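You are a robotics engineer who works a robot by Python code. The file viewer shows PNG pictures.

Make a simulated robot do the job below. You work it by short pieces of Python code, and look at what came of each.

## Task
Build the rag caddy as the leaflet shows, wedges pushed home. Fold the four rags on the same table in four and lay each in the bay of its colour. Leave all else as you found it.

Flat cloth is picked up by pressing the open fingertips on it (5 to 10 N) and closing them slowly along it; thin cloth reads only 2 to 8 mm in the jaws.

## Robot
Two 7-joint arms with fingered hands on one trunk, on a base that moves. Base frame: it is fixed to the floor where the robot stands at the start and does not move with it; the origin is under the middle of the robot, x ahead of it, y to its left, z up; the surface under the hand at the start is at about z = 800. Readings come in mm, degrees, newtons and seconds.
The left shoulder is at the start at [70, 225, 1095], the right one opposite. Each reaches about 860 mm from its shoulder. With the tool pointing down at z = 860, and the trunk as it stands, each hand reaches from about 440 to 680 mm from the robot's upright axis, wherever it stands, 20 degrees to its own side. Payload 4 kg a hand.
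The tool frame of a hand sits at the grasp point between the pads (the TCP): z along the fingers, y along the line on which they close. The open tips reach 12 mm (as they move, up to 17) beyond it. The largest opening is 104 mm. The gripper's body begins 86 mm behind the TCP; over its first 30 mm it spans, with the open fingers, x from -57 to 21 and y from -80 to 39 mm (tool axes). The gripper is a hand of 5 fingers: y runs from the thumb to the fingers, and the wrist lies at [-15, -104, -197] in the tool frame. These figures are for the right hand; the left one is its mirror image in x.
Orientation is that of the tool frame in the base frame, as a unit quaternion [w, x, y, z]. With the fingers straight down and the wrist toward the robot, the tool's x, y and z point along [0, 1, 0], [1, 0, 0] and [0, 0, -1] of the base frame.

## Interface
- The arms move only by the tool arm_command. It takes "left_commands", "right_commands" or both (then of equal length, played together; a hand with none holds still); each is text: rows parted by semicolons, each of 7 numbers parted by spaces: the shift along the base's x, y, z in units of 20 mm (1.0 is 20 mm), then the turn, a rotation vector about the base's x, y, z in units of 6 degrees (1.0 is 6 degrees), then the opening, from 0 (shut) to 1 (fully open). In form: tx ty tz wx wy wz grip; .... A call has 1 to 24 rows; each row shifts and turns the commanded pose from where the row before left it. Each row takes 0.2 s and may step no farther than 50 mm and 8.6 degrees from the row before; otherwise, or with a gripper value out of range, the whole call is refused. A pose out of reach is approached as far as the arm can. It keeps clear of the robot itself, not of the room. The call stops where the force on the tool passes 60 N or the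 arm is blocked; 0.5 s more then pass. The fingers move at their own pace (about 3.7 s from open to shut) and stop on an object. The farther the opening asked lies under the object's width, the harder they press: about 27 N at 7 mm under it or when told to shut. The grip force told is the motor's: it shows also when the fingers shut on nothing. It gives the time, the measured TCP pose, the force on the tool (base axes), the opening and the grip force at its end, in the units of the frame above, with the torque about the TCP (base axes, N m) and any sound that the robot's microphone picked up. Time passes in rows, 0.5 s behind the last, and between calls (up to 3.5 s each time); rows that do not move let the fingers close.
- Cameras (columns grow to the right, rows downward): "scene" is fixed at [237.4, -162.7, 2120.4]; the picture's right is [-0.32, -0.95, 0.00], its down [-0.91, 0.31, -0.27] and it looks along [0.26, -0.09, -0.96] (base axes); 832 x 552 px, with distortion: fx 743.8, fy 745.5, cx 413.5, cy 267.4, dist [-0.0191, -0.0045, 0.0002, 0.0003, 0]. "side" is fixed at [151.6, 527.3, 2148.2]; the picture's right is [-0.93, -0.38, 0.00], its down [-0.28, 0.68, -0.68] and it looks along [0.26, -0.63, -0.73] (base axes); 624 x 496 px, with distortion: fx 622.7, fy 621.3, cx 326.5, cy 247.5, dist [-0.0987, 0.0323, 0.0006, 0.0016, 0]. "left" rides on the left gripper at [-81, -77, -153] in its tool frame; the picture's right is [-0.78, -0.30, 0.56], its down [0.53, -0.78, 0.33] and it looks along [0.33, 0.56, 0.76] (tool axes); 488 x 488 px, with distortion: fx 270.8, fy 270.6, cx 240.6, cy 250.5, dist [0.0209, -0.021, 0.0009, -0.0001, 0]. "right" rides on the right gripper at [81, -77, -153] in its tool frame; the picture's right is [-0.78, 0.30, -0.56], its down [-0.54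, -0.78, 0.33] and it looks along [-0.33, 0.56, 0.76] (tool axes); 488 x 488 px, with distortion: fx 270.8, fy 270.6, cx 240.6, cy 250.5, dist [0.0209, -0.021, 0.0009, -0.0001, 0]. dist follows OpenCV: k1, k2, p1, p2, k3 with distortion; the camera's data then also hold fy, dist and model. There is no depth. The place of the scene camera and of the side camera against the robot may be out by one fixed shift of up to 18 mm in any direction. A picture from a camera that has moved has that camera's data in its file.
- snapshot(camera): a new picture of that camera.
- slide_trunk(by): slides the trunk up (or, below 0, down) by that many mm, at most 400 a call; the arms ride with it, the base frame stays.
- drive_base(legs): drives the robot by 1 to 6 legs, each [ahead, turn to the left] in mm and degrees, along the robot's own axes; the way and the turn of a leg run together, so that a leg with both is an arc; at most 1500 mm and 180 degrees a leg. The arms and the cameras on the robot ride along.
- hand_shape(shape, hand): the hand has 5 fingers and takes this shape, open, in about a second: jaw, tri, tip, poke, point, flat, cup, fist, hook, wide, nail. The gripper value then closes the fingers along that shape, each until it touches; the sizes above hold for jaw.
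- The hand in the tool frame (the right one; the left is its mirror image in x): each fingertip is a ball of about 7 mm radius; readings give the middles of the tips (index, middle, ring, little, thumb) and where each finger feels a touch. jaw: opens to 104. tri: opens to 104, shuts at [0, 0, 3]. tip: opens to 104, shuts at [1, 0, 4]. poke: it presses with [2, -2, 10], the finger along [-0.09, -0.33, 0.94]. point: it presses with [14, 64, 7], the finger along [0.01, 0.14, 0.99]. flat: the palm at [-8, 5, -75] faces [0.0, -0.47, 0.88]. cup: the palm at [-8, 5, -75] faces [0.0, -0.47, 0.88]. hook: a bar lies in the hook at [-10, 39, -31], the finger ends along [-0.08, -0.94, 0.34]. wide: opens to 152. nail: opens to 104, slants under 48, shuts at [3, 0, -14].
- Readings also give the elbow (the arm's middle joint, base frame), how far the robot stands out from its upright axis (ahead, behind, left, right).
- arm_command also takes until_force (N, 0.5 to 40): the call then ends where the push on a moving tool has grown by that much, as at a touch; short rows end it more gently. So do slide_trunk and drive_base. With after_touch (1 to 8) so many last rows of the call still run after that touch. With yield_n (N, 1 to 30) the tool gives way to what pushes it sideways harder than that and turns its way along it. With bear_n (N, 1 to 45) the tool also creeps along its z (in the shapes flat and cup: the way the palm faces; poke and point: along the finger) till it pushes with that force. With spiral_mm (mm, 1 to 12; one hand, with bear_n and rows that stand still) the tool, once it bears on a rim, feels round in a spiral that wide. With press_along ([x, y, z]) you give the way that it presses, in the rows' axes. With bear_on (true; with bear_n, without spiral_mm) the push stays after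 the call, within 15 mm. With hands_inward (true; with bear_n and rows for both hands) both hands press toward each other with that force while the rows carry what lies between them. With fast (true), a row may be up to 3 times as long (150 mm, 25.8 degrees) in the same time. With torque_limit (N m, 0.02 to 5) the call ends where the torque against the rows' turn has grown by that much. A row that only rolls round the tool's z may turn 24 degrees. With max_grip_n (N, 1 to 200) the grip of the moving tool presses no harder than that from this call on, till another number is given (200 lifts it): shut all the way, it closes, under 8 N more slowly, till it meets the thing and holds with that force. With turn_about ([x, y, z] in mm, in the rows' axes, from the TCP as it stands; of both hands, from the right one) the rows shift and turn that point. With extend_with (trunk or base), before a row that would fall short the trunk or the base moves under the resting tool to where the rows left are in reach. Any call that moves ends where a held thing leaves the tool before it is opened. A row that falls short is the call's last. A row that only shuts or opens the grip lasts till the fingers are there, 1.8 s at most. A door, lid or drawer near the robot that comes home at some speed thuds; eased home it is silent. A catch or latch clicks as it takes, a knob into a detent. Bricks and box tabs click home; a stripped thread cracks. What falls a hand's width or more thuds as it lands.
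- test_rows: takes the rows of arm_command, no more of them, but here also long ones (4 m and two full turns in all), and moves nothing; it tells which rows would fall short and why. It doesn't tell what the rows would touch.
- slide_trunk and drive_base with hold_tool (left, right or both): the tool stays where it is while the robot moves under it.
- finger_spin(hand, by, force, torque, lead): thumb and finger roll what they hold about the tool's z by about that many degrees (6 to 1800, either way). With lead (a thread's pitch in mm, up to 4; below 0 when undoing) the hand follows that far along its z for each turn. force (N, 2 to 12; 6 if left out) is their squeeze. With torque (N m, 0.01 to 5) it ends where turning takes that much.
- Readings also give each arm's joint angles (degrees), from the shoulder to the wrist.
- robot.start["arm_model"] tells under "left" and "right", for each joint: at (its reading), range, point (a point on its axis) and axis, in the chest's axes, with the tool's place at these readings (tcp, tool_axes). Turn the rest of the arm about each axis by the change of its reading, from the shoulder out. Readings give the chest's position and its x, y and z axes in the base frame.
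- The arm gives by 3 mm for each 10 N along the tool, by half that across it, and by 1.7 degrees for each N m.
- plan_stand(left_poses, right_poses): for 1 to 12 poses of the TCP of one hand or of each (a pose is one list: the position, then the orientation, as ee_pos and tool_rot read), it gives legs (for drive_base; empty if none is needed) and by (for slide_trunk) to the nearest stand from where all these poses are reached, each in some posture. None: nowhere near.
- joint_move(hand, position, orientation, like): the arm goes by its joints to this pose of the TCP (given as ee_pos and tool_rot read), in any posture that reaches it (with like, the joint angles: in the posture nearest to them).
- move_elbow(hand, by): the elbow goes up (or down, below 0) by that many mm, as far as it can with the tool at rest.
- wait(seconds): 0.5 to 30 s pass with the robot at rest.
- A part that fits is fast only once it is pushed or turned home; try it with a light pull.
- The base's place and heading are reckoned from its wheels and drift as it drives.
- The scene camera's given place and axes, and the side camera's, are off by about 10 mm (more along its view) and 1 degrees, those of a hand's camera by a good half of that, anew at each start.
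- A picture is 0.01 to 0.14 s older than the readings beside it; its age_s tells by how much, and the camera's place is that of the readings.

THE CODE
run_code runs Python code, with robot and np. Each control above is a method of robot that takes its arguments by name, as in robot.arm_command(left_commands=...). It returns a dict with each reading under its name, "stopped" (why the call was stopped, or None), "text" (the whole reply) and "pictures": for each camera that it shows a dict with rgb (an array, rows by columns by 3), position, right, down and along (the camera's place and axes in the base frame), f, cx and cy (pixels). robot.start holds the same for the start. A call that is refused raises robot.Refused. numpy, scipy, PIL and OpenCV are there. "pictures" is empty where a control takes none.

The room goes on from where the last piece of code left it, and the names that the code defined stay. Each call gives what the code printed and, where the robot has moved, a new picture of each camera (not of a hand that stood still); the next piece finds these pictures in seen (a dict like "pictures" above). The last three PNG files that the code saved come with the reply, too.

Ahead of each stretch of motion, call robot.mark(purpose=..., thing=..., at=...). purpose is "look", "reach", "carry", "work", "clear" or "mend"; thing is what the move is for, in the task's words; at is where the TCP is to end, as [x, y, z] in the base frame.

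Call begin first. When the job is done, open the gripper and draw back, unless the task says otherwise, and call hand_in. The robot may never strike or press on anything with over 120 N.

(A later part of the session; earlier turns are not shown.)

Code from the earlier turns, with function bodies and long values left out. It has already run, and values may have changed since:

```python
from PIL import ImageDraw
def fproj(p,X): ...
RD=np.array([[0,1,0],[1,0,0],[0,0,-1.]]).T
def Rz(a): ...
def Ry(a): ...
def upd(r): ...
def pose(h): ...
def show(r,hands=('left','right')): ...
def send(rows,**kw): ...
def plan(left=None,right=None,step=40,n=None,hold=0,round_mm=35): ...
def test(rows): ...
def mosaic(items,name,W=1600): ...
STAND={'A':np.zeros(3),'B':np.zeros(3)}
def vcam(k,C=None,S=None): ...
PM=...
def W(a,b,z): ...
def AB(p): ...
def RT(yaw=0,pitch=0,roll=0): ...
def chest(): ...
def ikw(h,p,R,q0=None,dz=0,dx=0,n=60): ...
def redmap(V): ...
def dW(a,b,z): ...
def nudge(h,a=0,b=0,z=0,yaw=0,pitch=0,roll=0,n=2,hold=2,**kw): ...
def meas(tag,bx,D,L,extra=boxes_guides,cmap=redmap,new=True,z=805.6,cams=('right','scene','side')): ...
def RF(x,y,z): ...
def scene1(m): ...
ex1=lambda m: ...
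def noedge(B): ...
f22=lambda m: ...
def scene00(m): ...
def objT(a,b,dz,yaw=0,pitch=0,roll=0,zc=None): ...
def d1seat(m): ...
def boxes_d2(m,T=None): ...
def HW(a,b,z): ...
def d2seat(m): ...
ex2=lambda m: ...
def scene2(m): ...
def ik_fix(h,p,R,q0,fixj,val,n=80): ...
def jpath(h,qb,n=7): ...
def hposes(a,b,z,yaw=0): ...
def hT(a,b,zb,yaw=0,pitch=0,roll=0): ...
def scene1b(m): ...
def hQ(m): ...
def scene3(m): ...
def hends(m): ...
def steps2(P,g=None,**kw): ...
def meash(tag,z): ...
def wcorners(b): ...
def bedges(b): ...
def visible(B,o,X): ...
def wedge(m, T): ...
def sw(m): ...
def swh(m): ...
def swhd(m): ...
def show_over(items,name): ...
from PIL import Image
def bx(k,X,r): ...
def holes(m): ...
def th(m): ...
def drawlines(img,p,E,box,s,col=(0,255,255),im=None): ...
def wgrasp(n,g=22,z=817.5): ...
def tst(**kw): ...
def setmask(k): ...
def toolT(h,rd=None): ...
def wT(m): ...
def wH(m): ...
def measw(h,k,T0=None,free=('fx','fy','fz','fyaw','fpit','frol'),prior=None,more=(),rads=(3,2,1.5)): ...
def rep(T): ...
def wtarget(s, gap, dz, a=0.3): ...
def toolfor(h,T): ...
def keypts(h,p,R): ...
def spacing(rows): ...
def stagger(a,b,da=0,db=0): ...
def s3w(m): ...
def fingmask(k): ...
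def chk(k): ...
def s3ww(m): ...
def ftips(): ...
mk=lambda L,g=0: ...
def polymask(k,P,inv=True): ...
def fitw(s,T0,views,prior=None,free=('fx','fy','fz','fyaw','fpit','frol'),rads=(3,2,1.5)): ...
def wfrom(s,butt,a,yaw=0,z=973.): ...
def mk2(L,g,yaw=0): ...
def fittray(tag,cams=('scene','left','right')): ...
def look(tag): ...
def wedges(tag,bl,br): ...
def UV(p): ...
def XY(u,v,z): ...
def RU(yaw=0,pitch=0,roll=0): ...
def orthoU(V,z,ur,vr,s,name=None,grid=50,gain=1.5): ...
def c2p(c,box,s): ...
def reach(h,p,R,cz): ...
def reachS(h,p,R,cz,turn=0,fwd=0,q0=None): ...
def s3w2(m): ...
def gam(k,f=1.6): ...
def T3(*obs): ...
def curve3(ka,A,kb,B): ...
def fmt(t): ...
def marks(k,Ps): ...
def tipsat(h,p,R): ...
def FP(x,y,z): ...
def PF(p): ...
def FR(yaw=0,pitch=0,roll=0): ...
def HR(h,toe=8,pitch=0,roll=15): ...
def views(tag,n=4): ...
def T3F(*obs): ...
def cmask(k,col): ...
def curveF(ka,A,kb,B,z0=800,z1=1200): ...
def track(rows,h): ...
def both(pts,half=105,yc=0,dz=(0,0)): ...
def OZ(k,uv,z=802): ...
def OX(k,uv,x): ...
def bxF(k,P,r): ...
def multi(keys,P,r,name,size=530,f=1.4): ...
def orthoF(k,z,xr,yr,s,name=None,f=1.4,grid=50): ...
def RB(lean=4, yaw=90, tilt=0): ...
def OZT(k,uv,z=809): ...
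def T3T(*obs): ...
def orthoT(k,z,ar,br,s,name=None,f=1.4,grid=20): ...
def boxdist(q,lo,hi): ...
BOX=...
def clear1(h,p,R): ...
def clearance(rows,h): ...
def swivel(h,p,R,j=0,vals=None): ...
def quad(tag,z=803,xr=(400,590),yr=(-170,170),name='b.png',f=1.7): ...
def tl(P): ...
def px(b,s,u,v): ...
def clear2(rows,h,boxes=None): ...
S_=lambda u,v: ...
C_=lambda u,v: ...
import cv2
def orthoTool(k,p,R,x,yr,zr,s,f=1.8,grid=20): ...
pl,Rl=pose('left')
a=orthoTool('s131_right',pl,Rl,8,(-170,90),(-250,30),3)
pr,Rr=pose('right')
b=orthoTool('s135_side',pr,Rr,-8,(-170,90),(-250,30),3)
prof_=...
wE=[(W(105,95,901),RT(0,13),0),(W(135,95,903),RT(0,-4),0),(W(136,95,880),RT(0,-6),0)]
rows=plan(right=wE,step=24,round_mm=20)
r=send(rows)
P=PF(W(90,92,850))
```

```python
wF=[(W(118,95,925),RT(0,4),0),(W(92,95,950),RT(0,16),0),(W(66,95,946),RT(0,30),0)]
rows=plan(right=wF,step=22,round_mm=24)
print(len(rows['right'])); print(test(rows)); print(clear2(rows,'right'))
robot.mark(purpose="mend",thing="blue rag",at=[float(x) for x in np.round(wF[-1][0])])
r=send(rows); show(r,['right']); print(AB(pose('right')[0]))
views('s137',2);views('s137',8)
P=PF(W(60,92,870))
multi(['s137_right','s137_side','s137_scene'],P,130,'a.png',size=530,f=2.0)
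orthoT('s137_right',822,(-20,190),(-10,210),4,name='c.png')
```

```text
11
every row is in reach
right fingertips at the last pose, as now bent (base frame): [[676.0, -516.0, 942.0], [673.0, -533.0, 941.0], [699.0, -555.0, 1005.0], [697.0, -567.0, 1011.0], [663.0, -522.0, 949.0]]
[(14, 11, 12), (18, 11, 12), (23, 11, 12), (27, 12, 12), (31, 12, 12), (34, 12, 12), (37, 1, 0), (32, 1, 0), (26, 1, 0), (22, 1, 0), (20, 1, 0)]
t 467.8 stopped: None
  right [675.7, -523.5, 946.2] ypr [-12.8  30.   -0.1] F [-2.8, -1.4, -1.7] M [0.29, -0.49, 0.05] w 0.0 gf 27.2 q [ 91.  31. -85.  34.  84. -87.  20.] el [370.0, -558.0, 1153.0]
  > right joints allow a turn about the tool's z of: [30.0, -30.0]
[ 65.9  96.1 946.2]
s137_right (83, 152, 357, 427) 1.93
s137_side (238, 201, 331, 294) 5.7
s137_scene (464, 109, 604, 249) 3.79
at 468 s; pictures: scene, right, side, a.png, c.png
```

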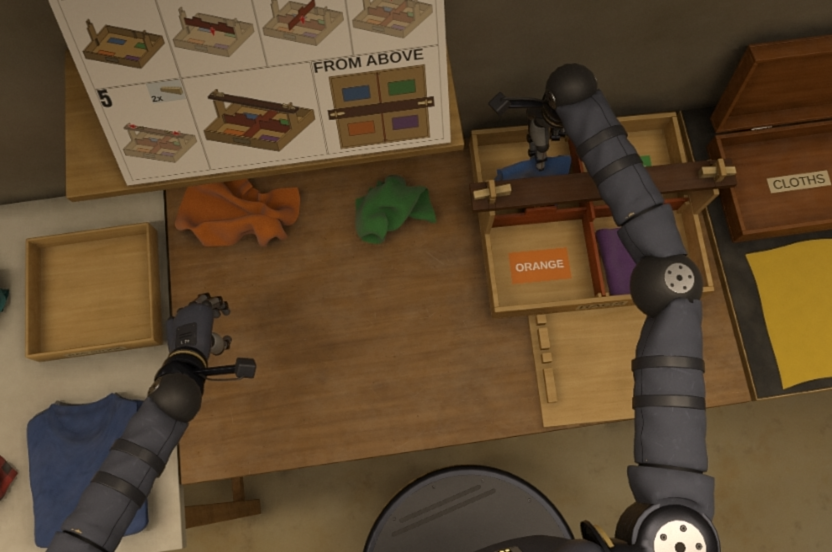

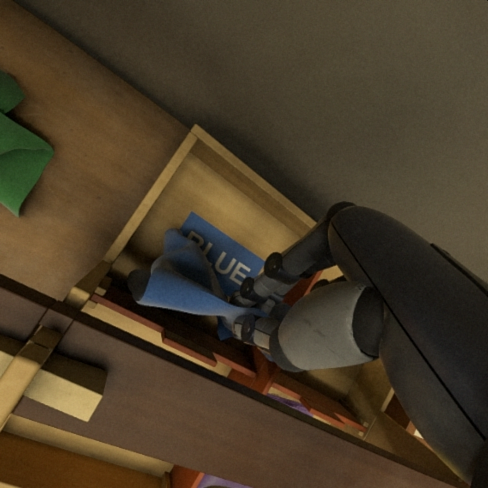

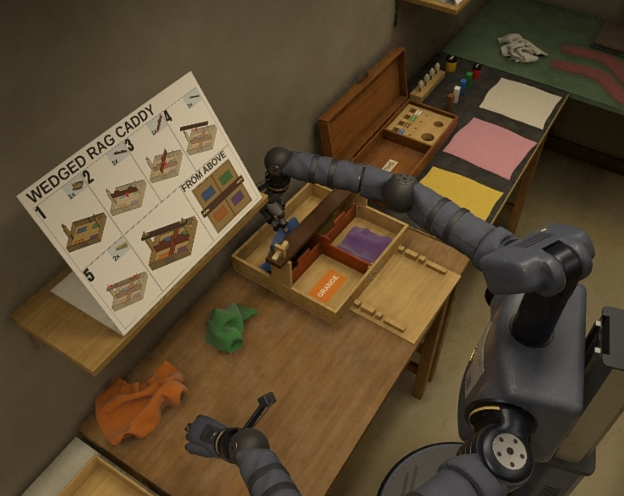

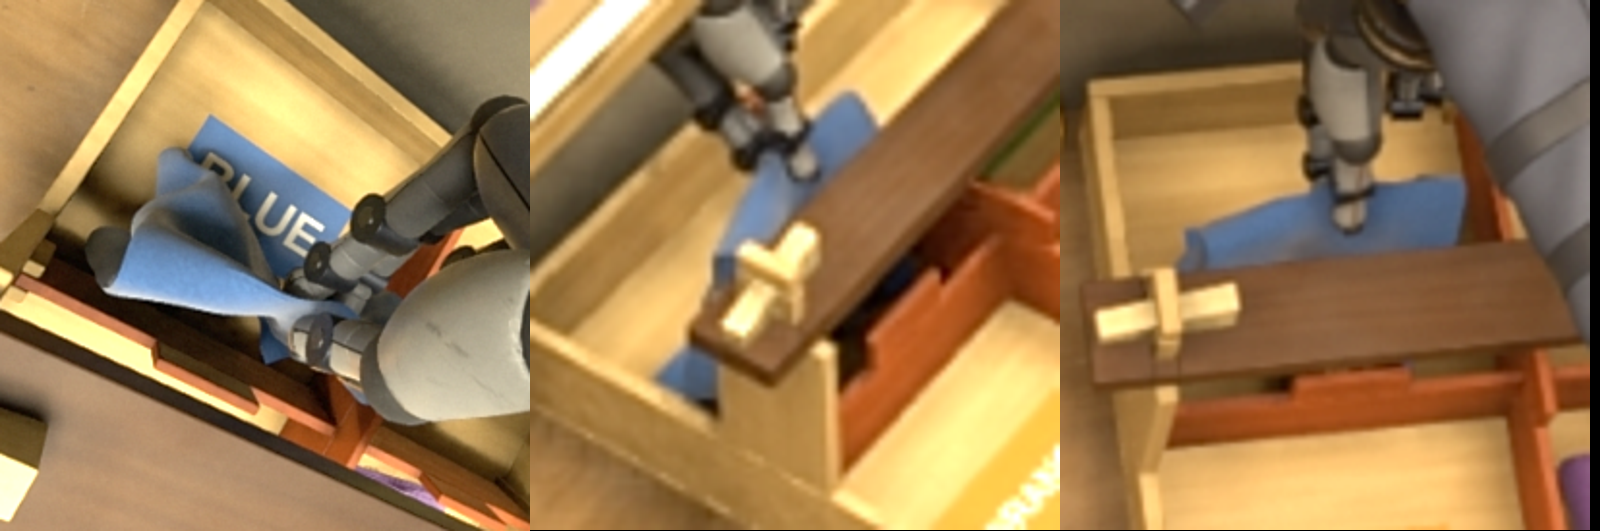

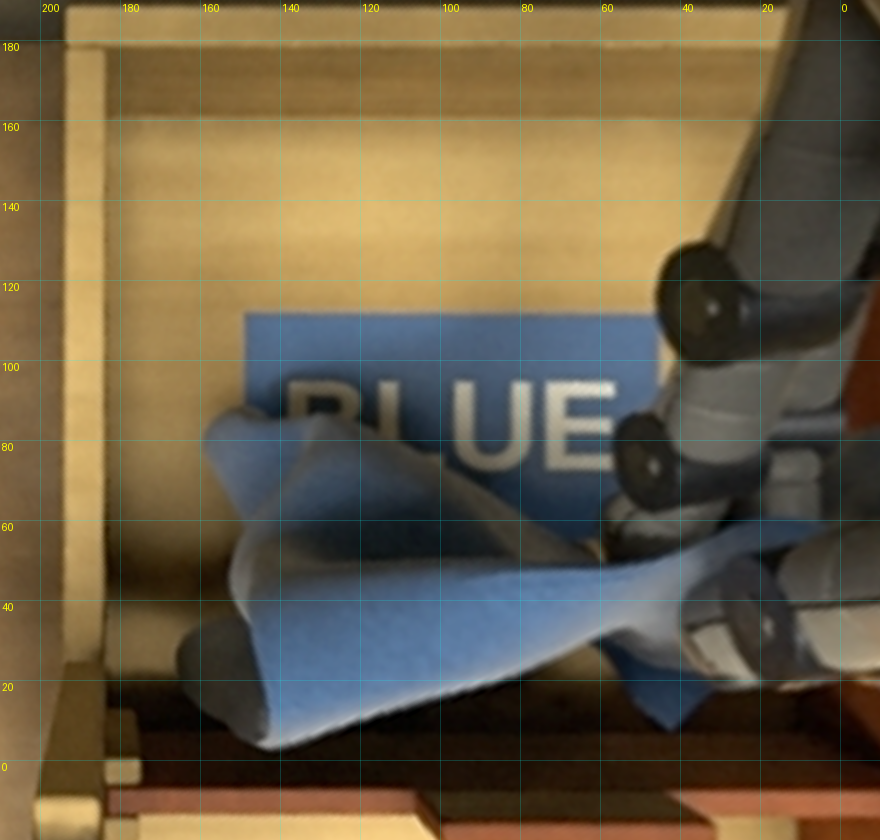

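```python
print(STAND)
mosaic([(gam('s137_side',2.0),(374,216,624,496),3),(gam('s137_scene',2.0),(330,380,730,552),2.1)],'a.png')
c,C=chest(); print(c,AB(c),UV(c))
def RY(lean=10,pitch=0,yaw=90):  # lean: body toward +a ; pitch: body toward +b (for yaw 90)
    return Rz(PM['tyaw'])@Ry(lean)@Rz(yaw)@Ry(pitch)@RD
for dx in (80,110):
  for P_,R_ in [(W(88,20,950),RY(8,15)),(W(88,140,852),RY(10,0)),(W(88,-168,950),RY(8,35)),(W(88,-50,852),RY(10,10))]:
    q,e,a_,mg,el=ikw('right',P_,R_,dx=dx,q0=[75,25,-80,50,100,-75,-40]); print(dx,np.round(AB(P_)),np.round(q),round(e,1),round(a_,1),round(mg),np.round(AB(el)))
```

```text
{'A': array([ 4.7, -1.8, -0. ]), 'B': array([0., 0., 0.])}
[ -20.2 -209.7 1148. ] [-681.1  253.2 1148. ] [  15.8 -210.1 1148. ]
80 [ 88.  20. 950.] [ 90.  46. -86.  39. 110. -96. -77.] 0.0 0.0 19 [-175.  -63. 1150.]
80 [ 88. 140. 852.] [ 71.  37. -63.  36. 107. -87. -75.] 0.0 0.0 28 [-168.  -18. 1068.]
80 [  88. -168.  950.] [  92.   38.  -87.    2.   85. -100. -109.] 4.6 0.2 0 [-158.  -19. 1160.]
80 [ 88. -50. 852.] [ 76.  43. -66.  19.  98. -98. -95.] 11.4 0.5 17 [-174.  -50. 1096.]
110 [ 88.  20. 950.] [ 90.  54. -87.  53. 111. -94. -71.] 0.0 0.0 21 [-170.  -95. 1149.]
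110 [ 88. 140. 852.] [ 67.  45. -63.  52. 109. -84. -69.] 0.0 0.0 31 [-160.  -54. 1060.]
110 [  88. -168.  950.] [ 95.  55. -97.  35.  96. -99. -93.] 0.0 0.0 16 [-174. -101. 1163.]
110 [ 88. -50. 852.] [ 75.  51. -75.  32. 109. -95. -91.] 0.0 0.0 20 [-167.  -82. 1096.]
at 468 s; pictures: a.png
```

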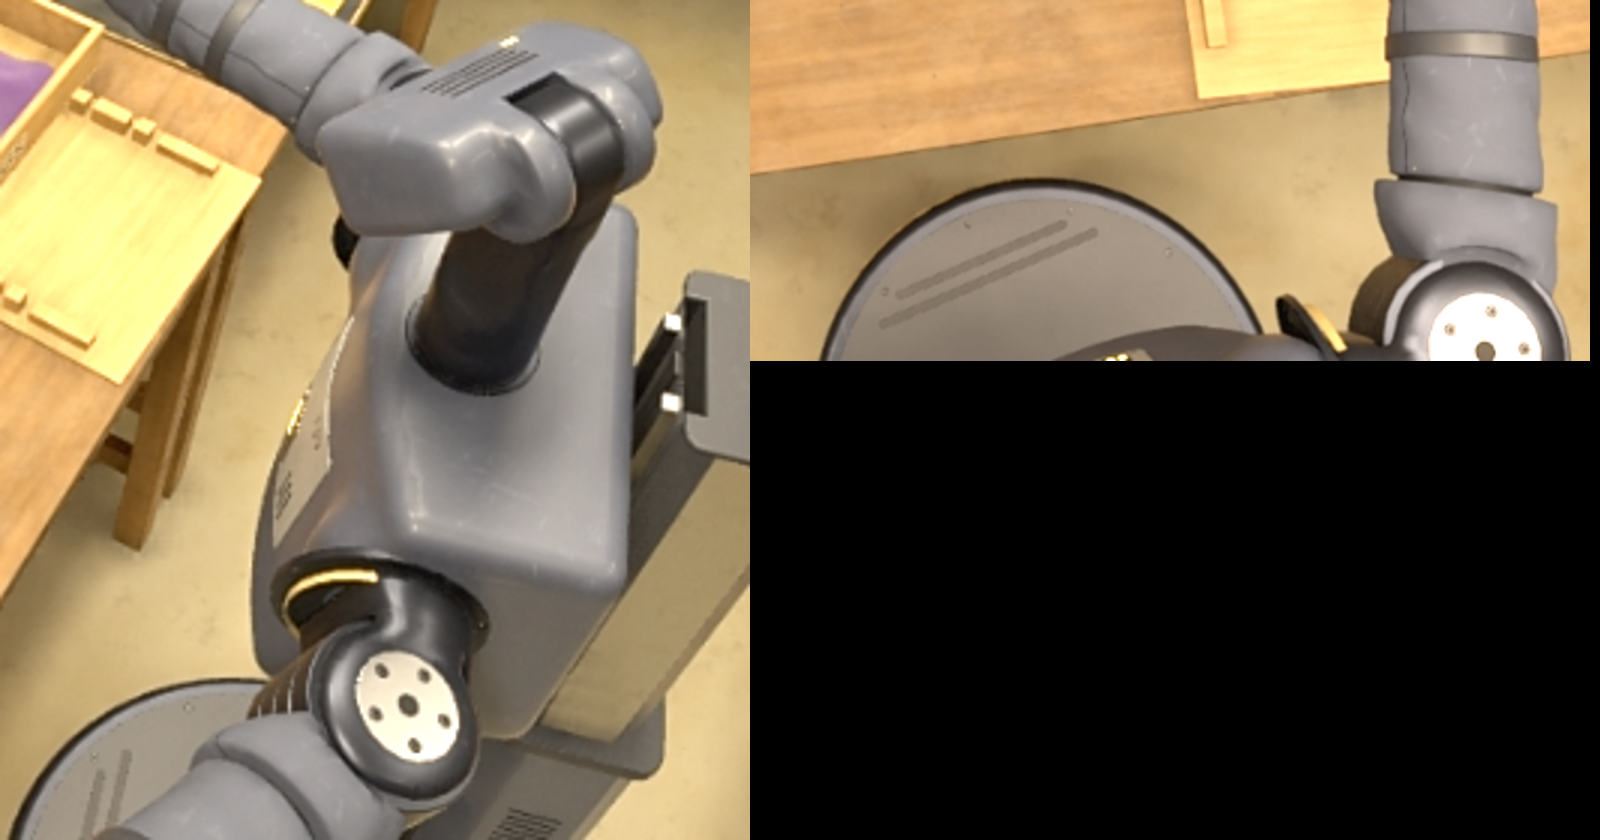

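```python
for uv in [(331,462),(600,424),(729,404)]: print('edge',OZ('s137_scene',uv,800))
c=vcam('s137_side')
def rayF(k,uv):
    a=XY(*OZ(k,uv,800)[:2],800) if False else None
import scipy.optimize as so
def onplane(k,uv,axis,val):
    c=vcam(k)
    def mk(t):
        P=np.insert(t,axis,val); return P
    s=so.least_squares(lambda t: fproj(c,FP(*mk(t))[None])[0]-np.array(uv),[0,1000] if axis!=2 else [0,0])
    return np.round(mk(s.x))
for nm,uv in [('top rear',(374+620/3,216+585/3)),('top front',(374+410/3,216+525/3)),('bot rear',(374+520/3,216+735/3)),('bot front',(374+262/3,216+665/3))]:
    print(nm,[onplane('s137_side',uv,1,y) for y in (110,135)])
print('leg foot',OZ('s137_side',(374+130/3,216+545/3),0))
print('left foot',OZ('s137_scene',(259,511),40),OZ('s137_scene',(190,522),40))
```

```text
edge [343.8 156.6 800. ]
edge [ 225.3 -301.9  800. ]
edge [ 169.3 -528.   800. ]
top rear [array([ -57.,  110., 1188.]), array([ -46.,  135., 1227.])]
top front [array([  66.,  110., 1194.]), array([  73.,  135., 1233.])]
bot rear [array([-57., 110., 982.]), array([ -46.,  135., 1029.])]
bot front [array([115., 110., 982.]), array([ 119.,  135., 1029.])]
leg foot [ 213.3 -525.7    0. ]
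left foot [347.8 453.2  40. ] [390.8 634.   40. ]
at 468 s; pictures: none, as the robot has not moved
```

```python
robot.mark(purpose="carry",thing="blue rag",at=[float(x) for x in np.round(W(88,135,850))])
r=upd(robot.drive_base(legs=[[115,0]],hold_tool='right')); show(r); print(r['text'].split('robot x')[1][:200]); print(AB(pose('right')[0]))
views('s138',6)
a=orthoT('s138_right',858.6,(-40,200),(-60,230),3); b=orthoT('s137_right',858.6,(-40,200),(-60,230),3)
Image.fromarray(np.hstack([a,b])).save('c.png')
```

```text
t 471.1 stopped: None
  left [681.4, 79.6, 915.5] ypr [-3.8 -8.5 -9.8] F [-2.0, -1.2, 1.2] M [0.17, -0.03, 0.01] w 30.2 gf 0.1 q [ 106.   56. -122.  104.   58.  -32.   63.] el [317.0, 308.0, 1195.0]
  right [673.3, -523.3, 946.9] ypr [-12.8  29.9  -0.1] F [0.6, -1.2, 0.0] M [0.3, 0.2, -0.05] w 0.0 gf 26.9 q [ 88.  57. -84.  81.  84. -89.  41.] el [396.0, -669.0, 1148.0]
, y, heading: [88.2, -201.8, 4.6]
stands out: [670.0, 270.0, 570.0, 560.0]
chest position: [91.7, -200.7, 1151.8]
chest axes: [[0.9971, 0.0759, 0.0003], [-0.0759, 0.9971, 0.0], [-0.0003, 0.0, 1.0]]
[ 63.6  95.8 946.9]
at 472 s; pictures: scene, left, side, c.png
```

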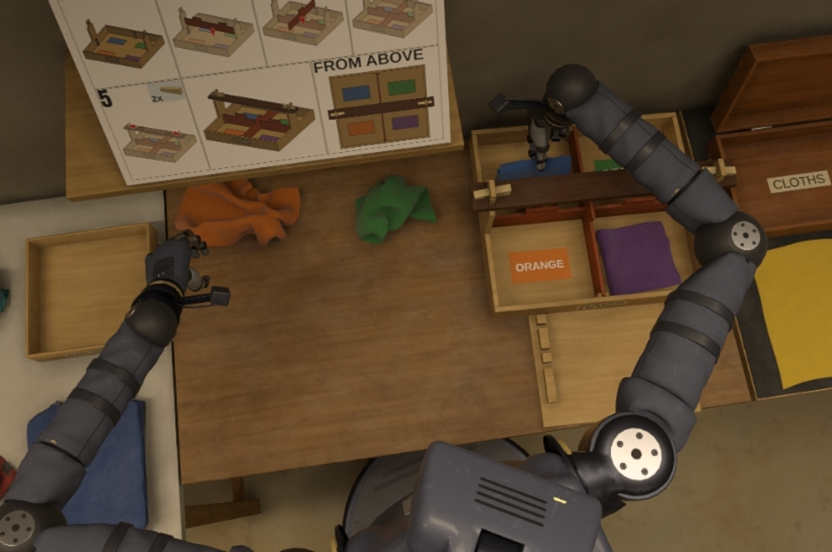

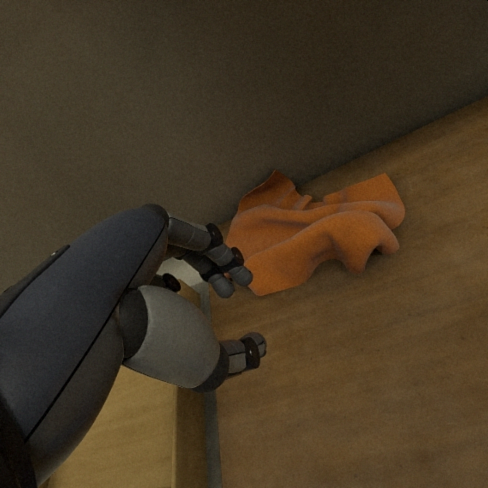

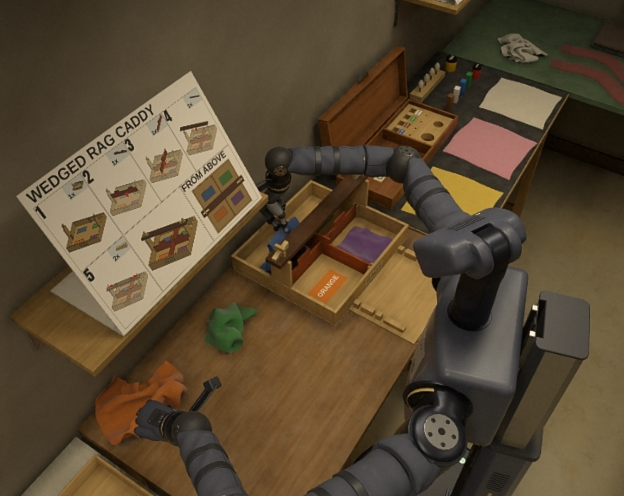

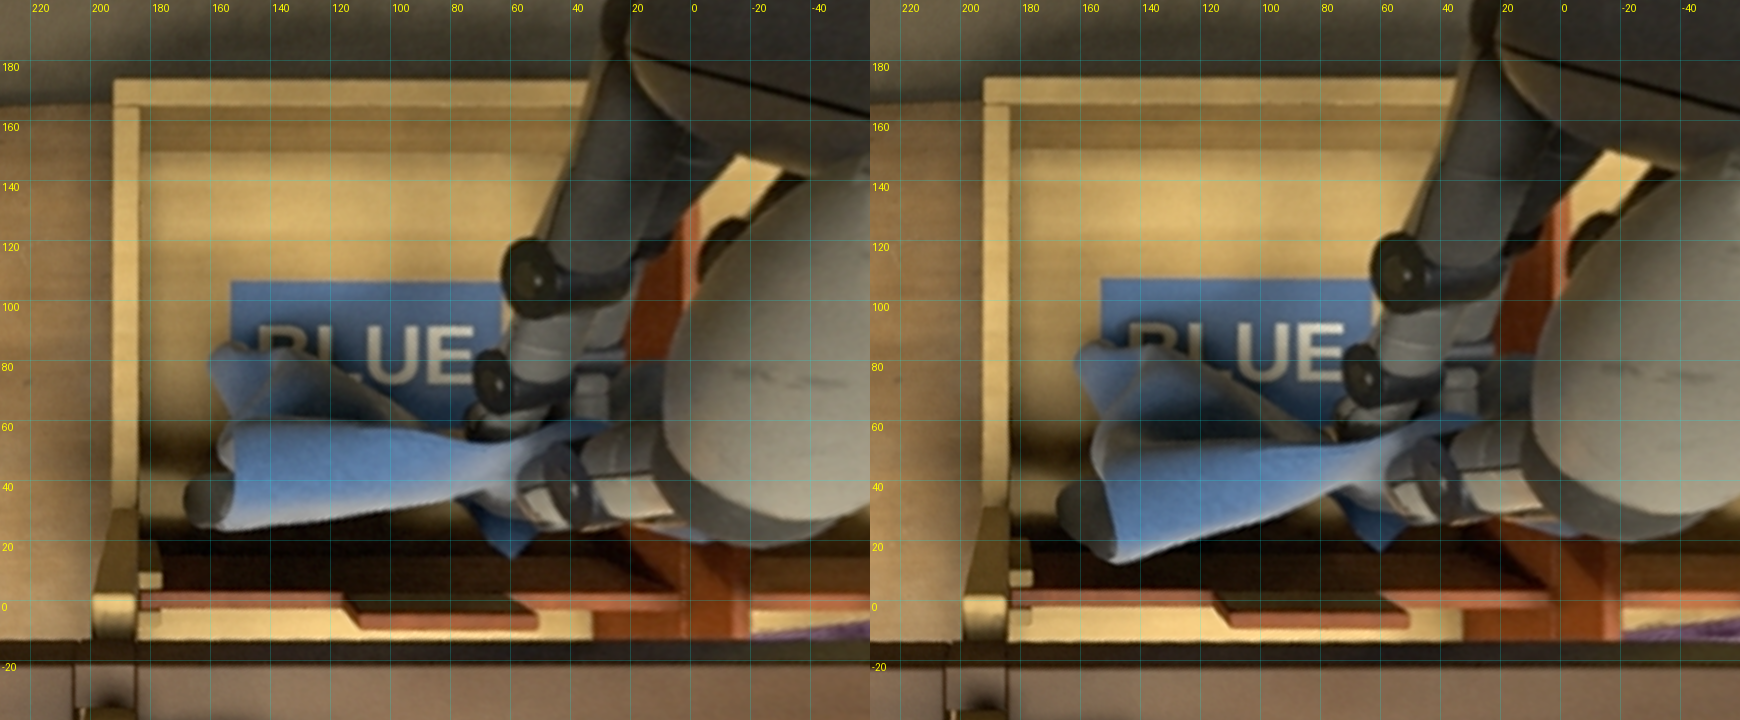

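```python
wG=[(W(94,92,955),RY(8,12,15),0),(W(96,80,990),RY(5,12,70),0),(W(96,25,998),RY(5,15,90),0),(W(95,-36,996),RY(5,20,90),0),(W(86,-36,943),RY(5,20,90),0)]
rows=plan(right=wG,step=42,round_mm=30)
print(len(rows['right'])); print(test(rows)); print(clear2(rows,'right'))
print(np.round([AB(p) for p in track(rows,'right')]))
```

```text
17
every row is in reach
right fingertips at the last pose, as now bent (base frame): [[659.0, -655.0, 939.0], [676.0, -658.0, 936.0], [701.0, -645.0, 1004.0], [713.0, -647.0, 1008.0], [666.0, -670.0, 943.0]]
[(24, 1, 0), (30, 14, 12), (19, 14, 12), (15, 14, 12), (12, 14, 12), (11, 14, 12), (11, 14, 12), (12, 14, 12), (14, 14, 12), (17, 14, 12), (21, 14, 12), (21, 15, 12), (17, 19, 12), (15, 19, 12), (16, 19, 12), (21, 19, 12), (24, 19, 12)]
[[ 71.  95. 949.]
 [ 83.  93. 952.]
 [ 93.  92. 955.]
 [ 94.  90. 960.]
 [ 95.  89. 965.]
 [ 95.  87. 969.]
 [ 95.  86. 974.]
 [ 95.  84. 978.]
 [ 96.  82. 983.]
 [ 96.  81. 988.]
 [ 96.  71. 991.]
 [ 96.  51. 994.]
 [ 96.  32. 997.]
 [ 96.  -1. 997.]
 [ 94. -34. 990.]
 [ 89. -36. 961.]
 [ 86. -36. 943.]]
at 472 s; pictures: scene, side
```

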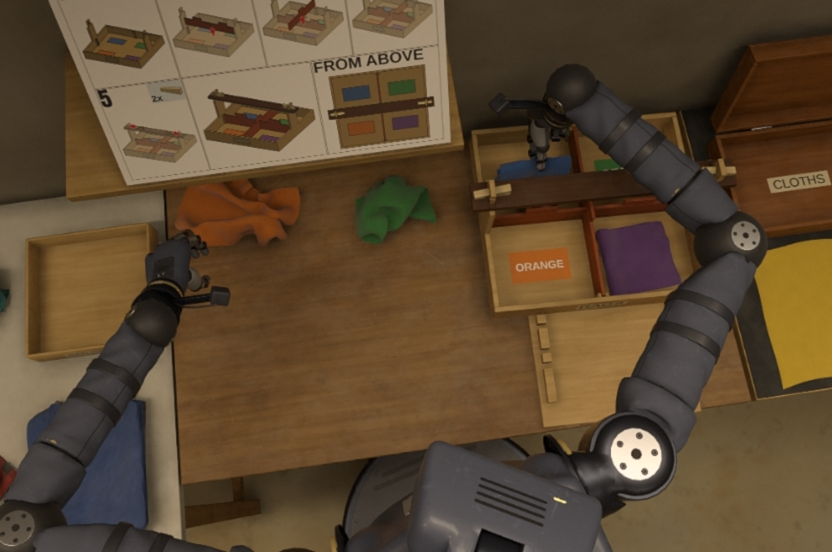

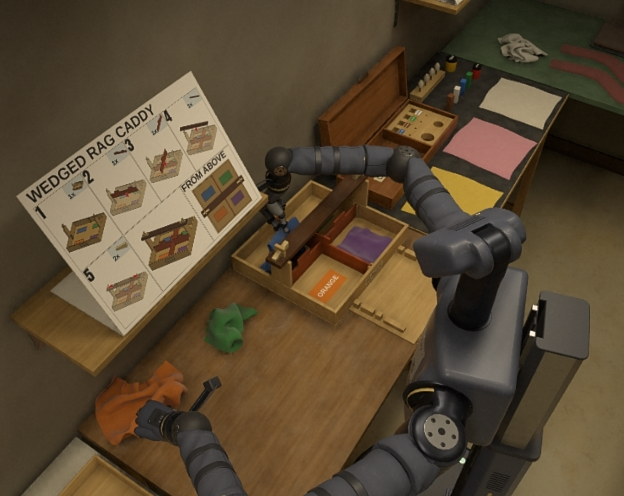

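```python
wG=[(W(92,92,955),RY(2,10,15),0),(W(94,80,990),RY(-3,10,70),0),(W(95,25,998),RY(-2,15,90),0),(W(94,-36,996),RY(0,20,90),0),(W(86,-36,943),RY(0,20,90),0)]
rows=plan(right=wG,step=42,round_mm=30)
t=test(rows); print(t[:60]); cl=clear2(rows,'right'); print(cl)
if t.startswith('every') and min(c[0] for c in cl)>14:
    r=send(rows); show(r,['right']); print(AB(pose('right')[0]))
    views('s139',2);views('s139',8)
    P=PF(W(85,-20,870))
    multi(['s139_right','s139_side','s139_scene'],P,130,'a.png',size=530,f=2.0)
    Image.fromarray(gam('s139_right',2.0)).resize((976,976),Image.LANCZOS).save('c.png')
```

```text
every row is in reach
right fingertips at the last pose, as 
[(21, 1, 0), (28, 1, 0), (32, 14, 12), (28, 14, 12), (25, 14, 12), (23, 14, 12), (22, 14, 12), (23, 14, 12), (25, 14, 12), (29, 14, 12), (33, 14, 12), (36, 14, 12), (36, 15, 12), (36, 15, 12), (35, 15, 12), (40, 15, 12), (42, 15, 12)]
t 476.5 stopped: None
  right [667.4, -656.8, 942.5] ypr [77.5 20.1 -0.1] F [-1.7, -1.9, -2.2] M [0.42, -0.28, 0.13] w 0.0 gf 26.8 q [ 85.  63. -79.  64. 101. -90. -73.] el [365.0, -693.0, 1140.0]
  > right joints allow a turn about the tool's z of: [240.0, -90.0]
[ 86.4 -35.9 942.5]
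s139_right (83, 141, 361, 419) 1.91
s139_side (256, 176, 345, 265) 5.96
s139_scene (525, 93, 661, 229) 3.9
at 478 s; pictures: scene, right, side, a.png, c.png
```

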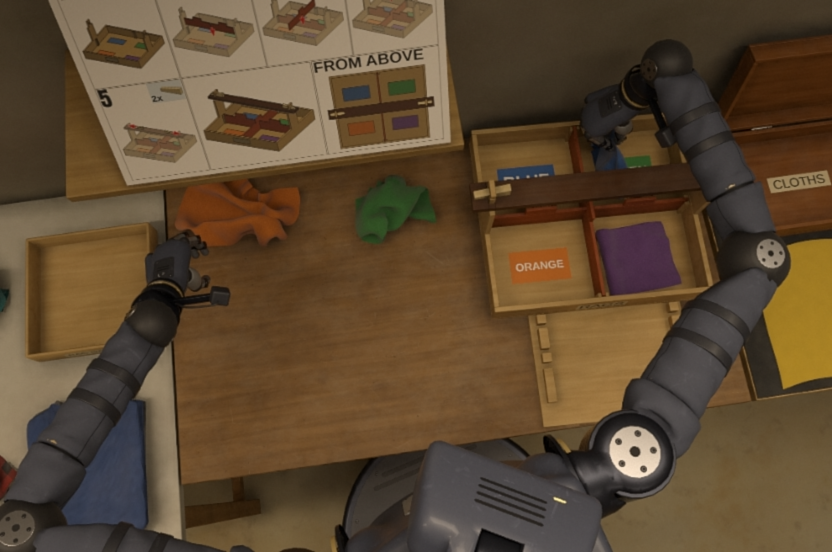

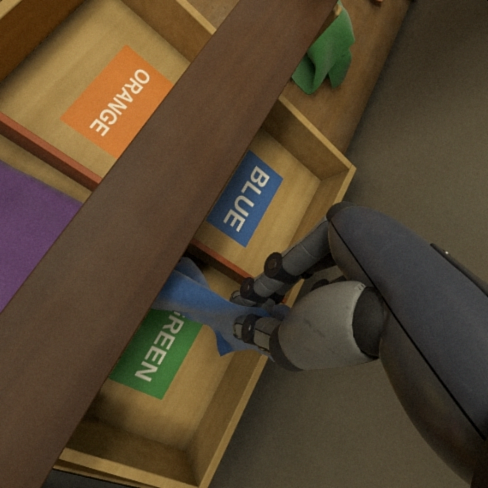

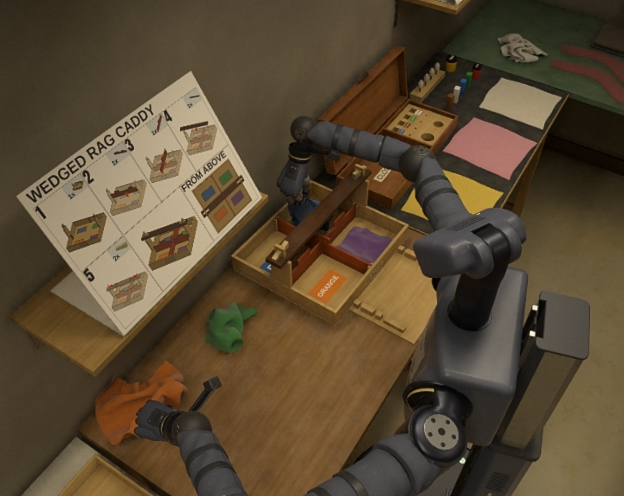

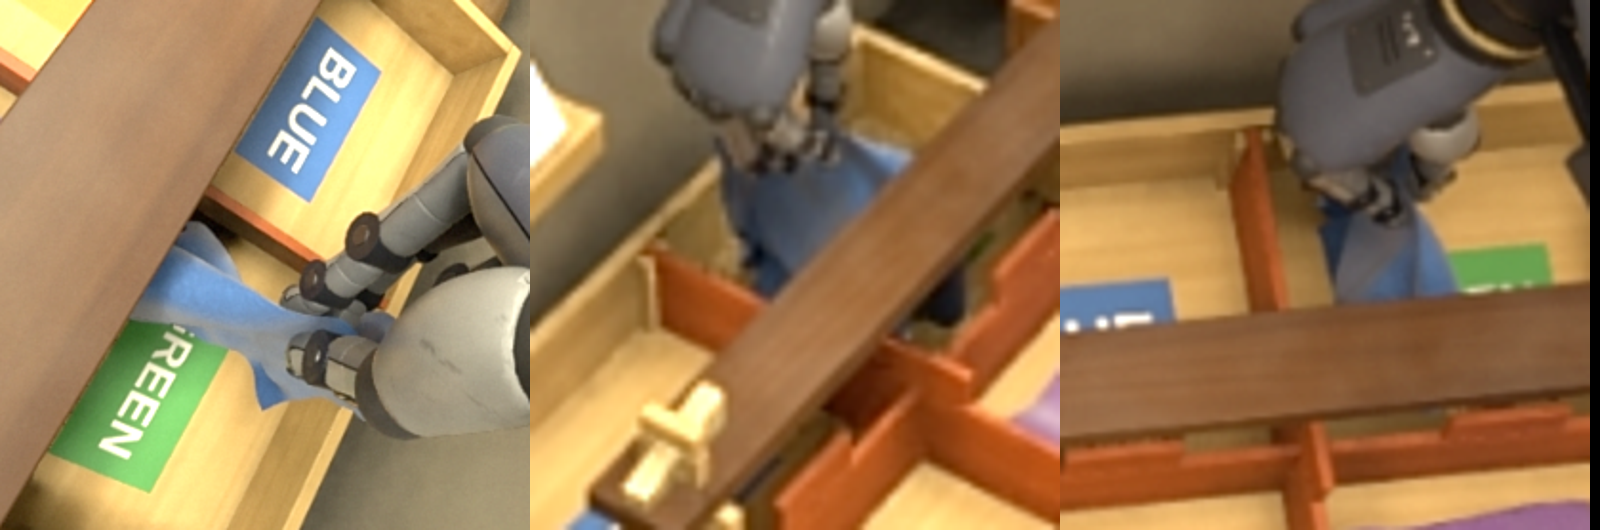

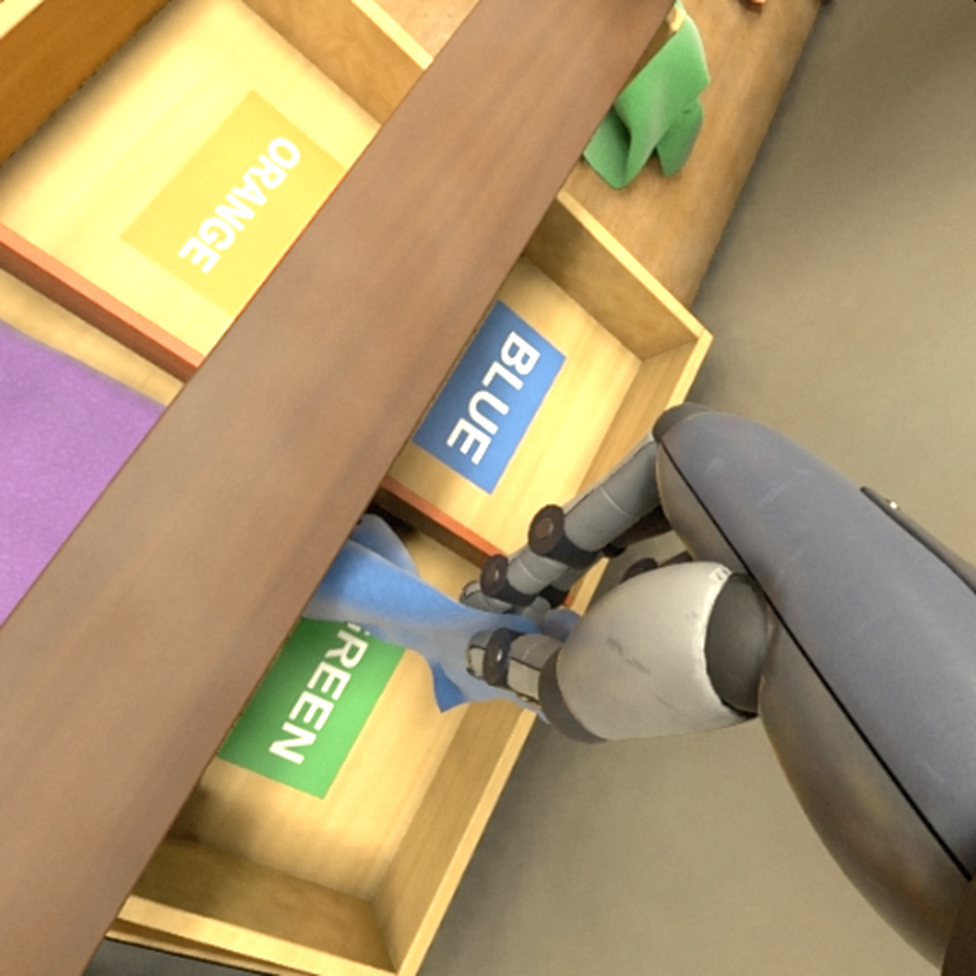

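```python
wH=[(W(92,0,939),RY(1,18),0),(W(92,40,926),RY(2,15),0),(W(91,70,897),RY(3,12),0),(W(89,92,875),RY(5,9),0),(W(88,115,858),RY(6,7),0),(W(87,135,850),RY(6,5),0)]
rows=plan(right=wH,step=22,round_mm=20)
t=test(rows); print(len(rows['right']),t[:60]); cl=clear2(rows,'right'); print(cl)
q,e,a_,mg,el=ikw('right',wH[-1][0],wH[-1][1]); print(np.round(q),np.round(AB(el)))
if t.startswith('every') and min(c[0] for c in cl)>12:
    r=send(rows); show(r,['right']); print(AB(pose('right')[0]))
    views('s140',8)
    P=PF(W(85,80,830))
    multi(['s140_right','s140_side','s140_scene'],P,130,'a.png',size=530,f=2.0)
    Image.fromarray(gam('s140_right',2.0)).resize((976,976),Image.LANCZOS).save('c.png')
```

```text
11 every row is in reach
right fingertips at the last pose, as 
[(40, 15, 12), (35, 16, 12), (32, 19, 12), (30, 19, 12), (29, 19, 12), (28, 19, 12), (25, 19, 12), (22, 19, 12), (20, 19, 12), (21, 19, 12), (21, 11, 8)]
[ 68.  48. -68.  60. 107. -79. -66.] [-164.  -69. 1072.]
t 480.2 stopped: None
  right [704.5, -489.7, 850.1] ypr [78.3  4.9  6.1] F [-1.5, -1.2, -0.8] M [0.16, -0.17, 0.04] w 0.0 gf 27.2 q [ 72.  49. -76.  60. 112. -76. -67.] el [418.0, -639.0, 1086.0]
  > right joints allow a turn about the tool's z of: [220.0, -40.0]
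[ 86.8 135.3 850.1]
s140_right (24, 208, 388, 572) 1.46
s140_side (235, 205, 326, 296) 5.82
s140_scene (468, 107, 603, 242) 3.93
at 480 s; pictures: scene, right, side, a.png, c.png
```

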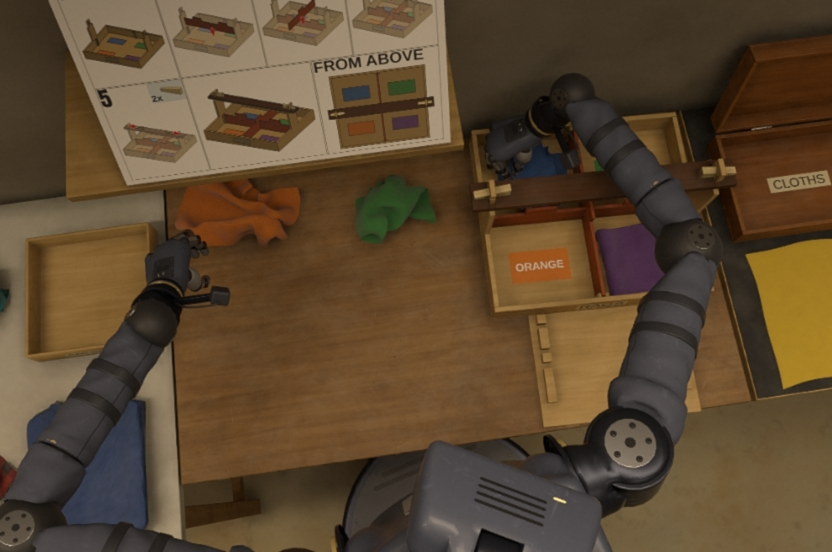

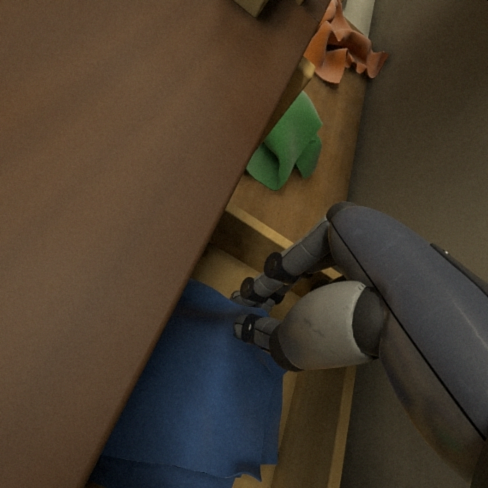

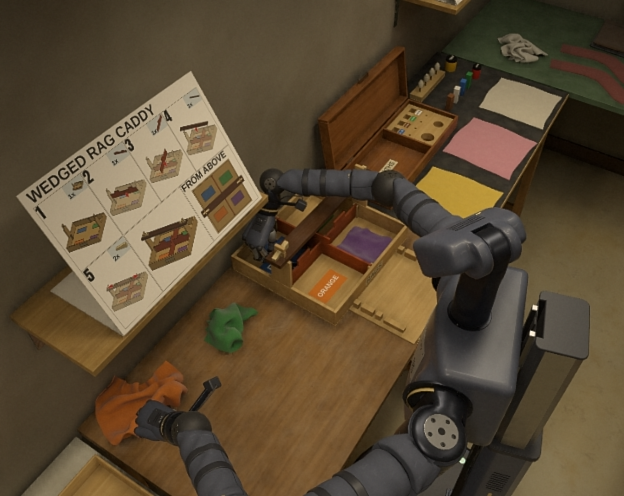

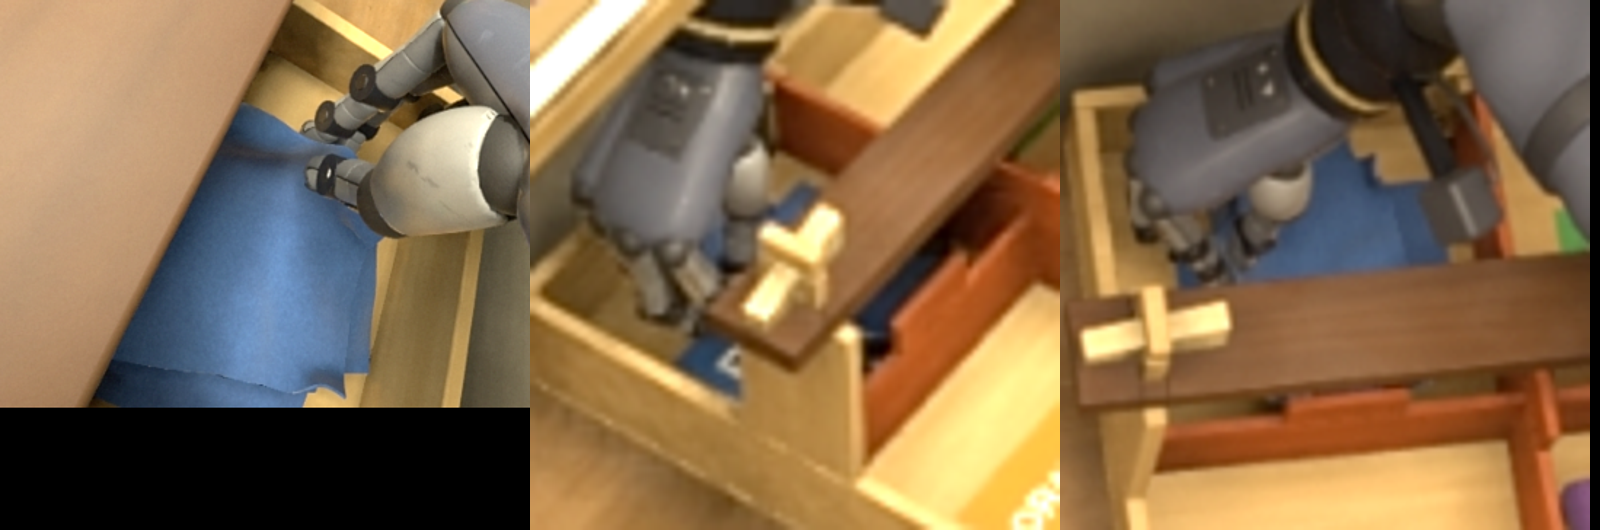

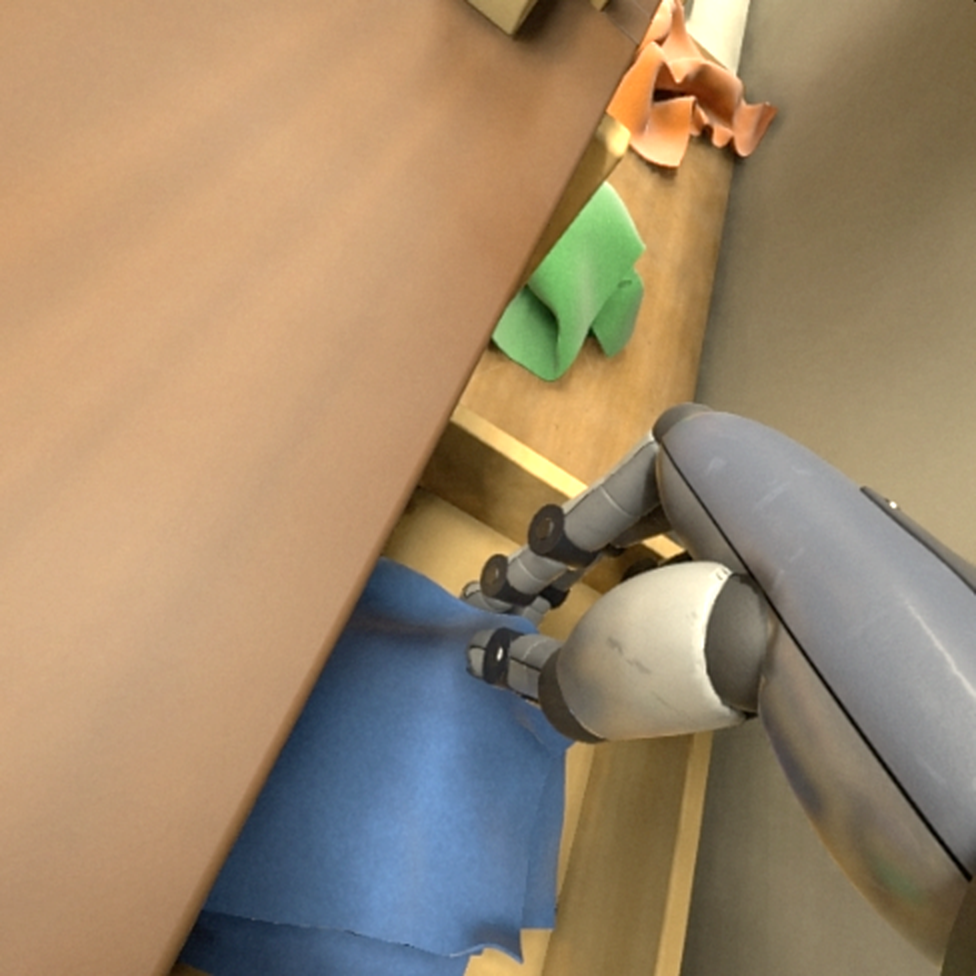

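```python
a=orthoT('s140_right',810,(-10,190),(-20,200),3.6); b=orthoT('s140_scene',810,(-10,190),(-20,200),3.6)
Image.fromarray(np.hstack([a,b])).save('c.png')
```

```text
at 480 s; pictures: c.png
```

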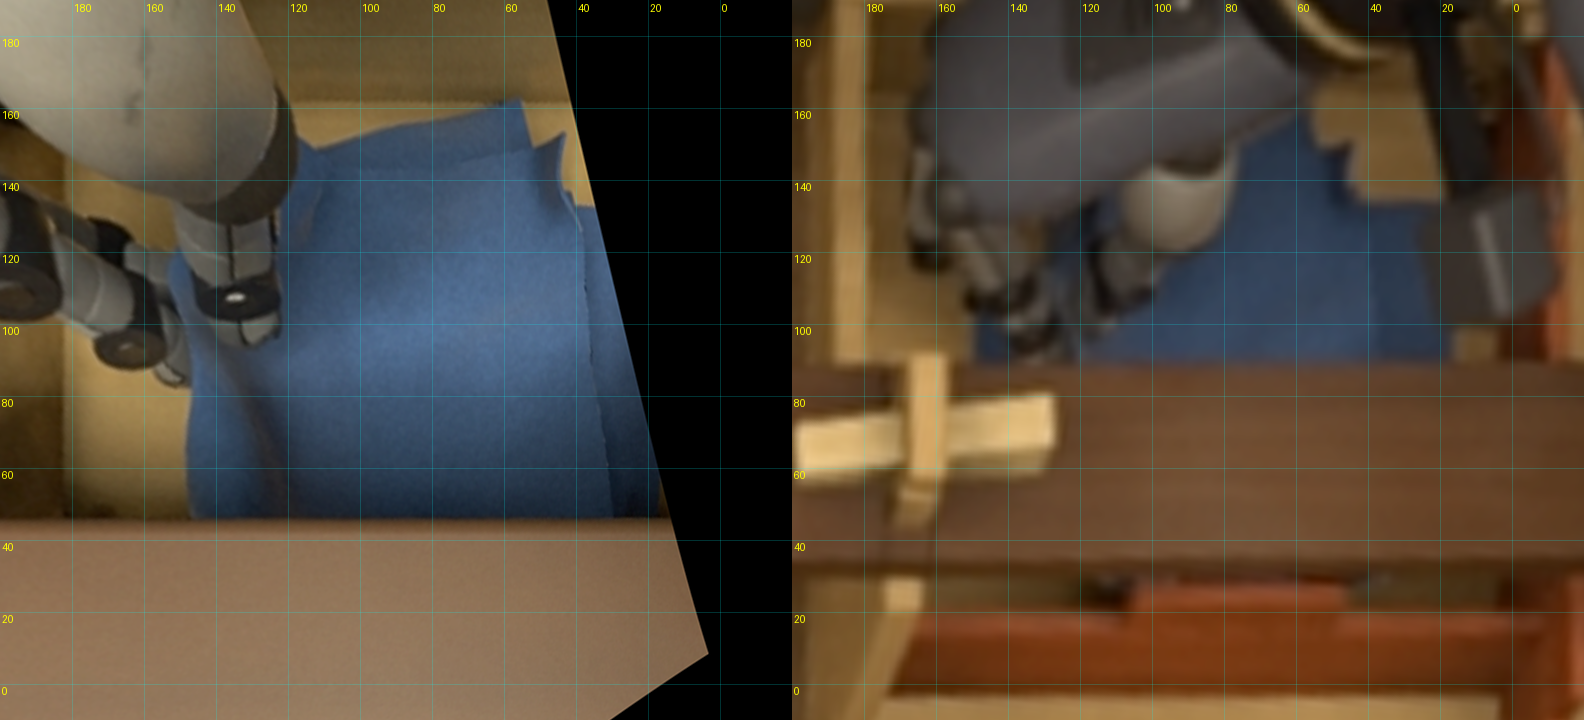

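```python
robot.mark(purpose="clear",thing="blue rag",at=[float(x) for x in np.round(W(87,138,915))])
r=send({'right':[[0]*6+[0.22]]}); 
wI=[(W(87,139,870),RY(6,5),0.22),(W(87,139,915),RY(4,5),0.22)]
rows=plan(right=wI,step=18); print(clear2(rows,'right'))
r=send(rows); show(r,['right']); print(AB(pose('right')[0]))
views('s141',2);views('s141',8)
a=orthoT('s141_right',810,(-10,190),(-20,200),3.6); b=orthoT('s141_scene',810,(-10,190),(-20,200),3.6)
Image.fromarray(np.hstack([a,b])).save('b.png')
Image.fromarray(gam('s141_right',2.0)).resize((976,976),Image.LANCZOS).save('c.png')
```

```text
[(21, 19, 12), (22, 19, 12), (24, 19, 12), (27, 19, 12), (28, 19, 12)]
t 482.9 stopped: None
  right [705.1, -485.9, 915.6] ypr [77.6  5.1  4.2] F [-1.0, -0.3, -3.3] M [0.32, -0.07, -0.18] w 23.8 gf 0.0 q [ 79.  52. -76.  66. 112. -79. -61.] el [413.0, -650.0, 1113.0]
  > right joints allow a turn about the tool's z of: [230.0, -50.0]
[ 86.6 139.1 915.6]
at 483 s; pictures: scene, right, side, b.png, c.png
```

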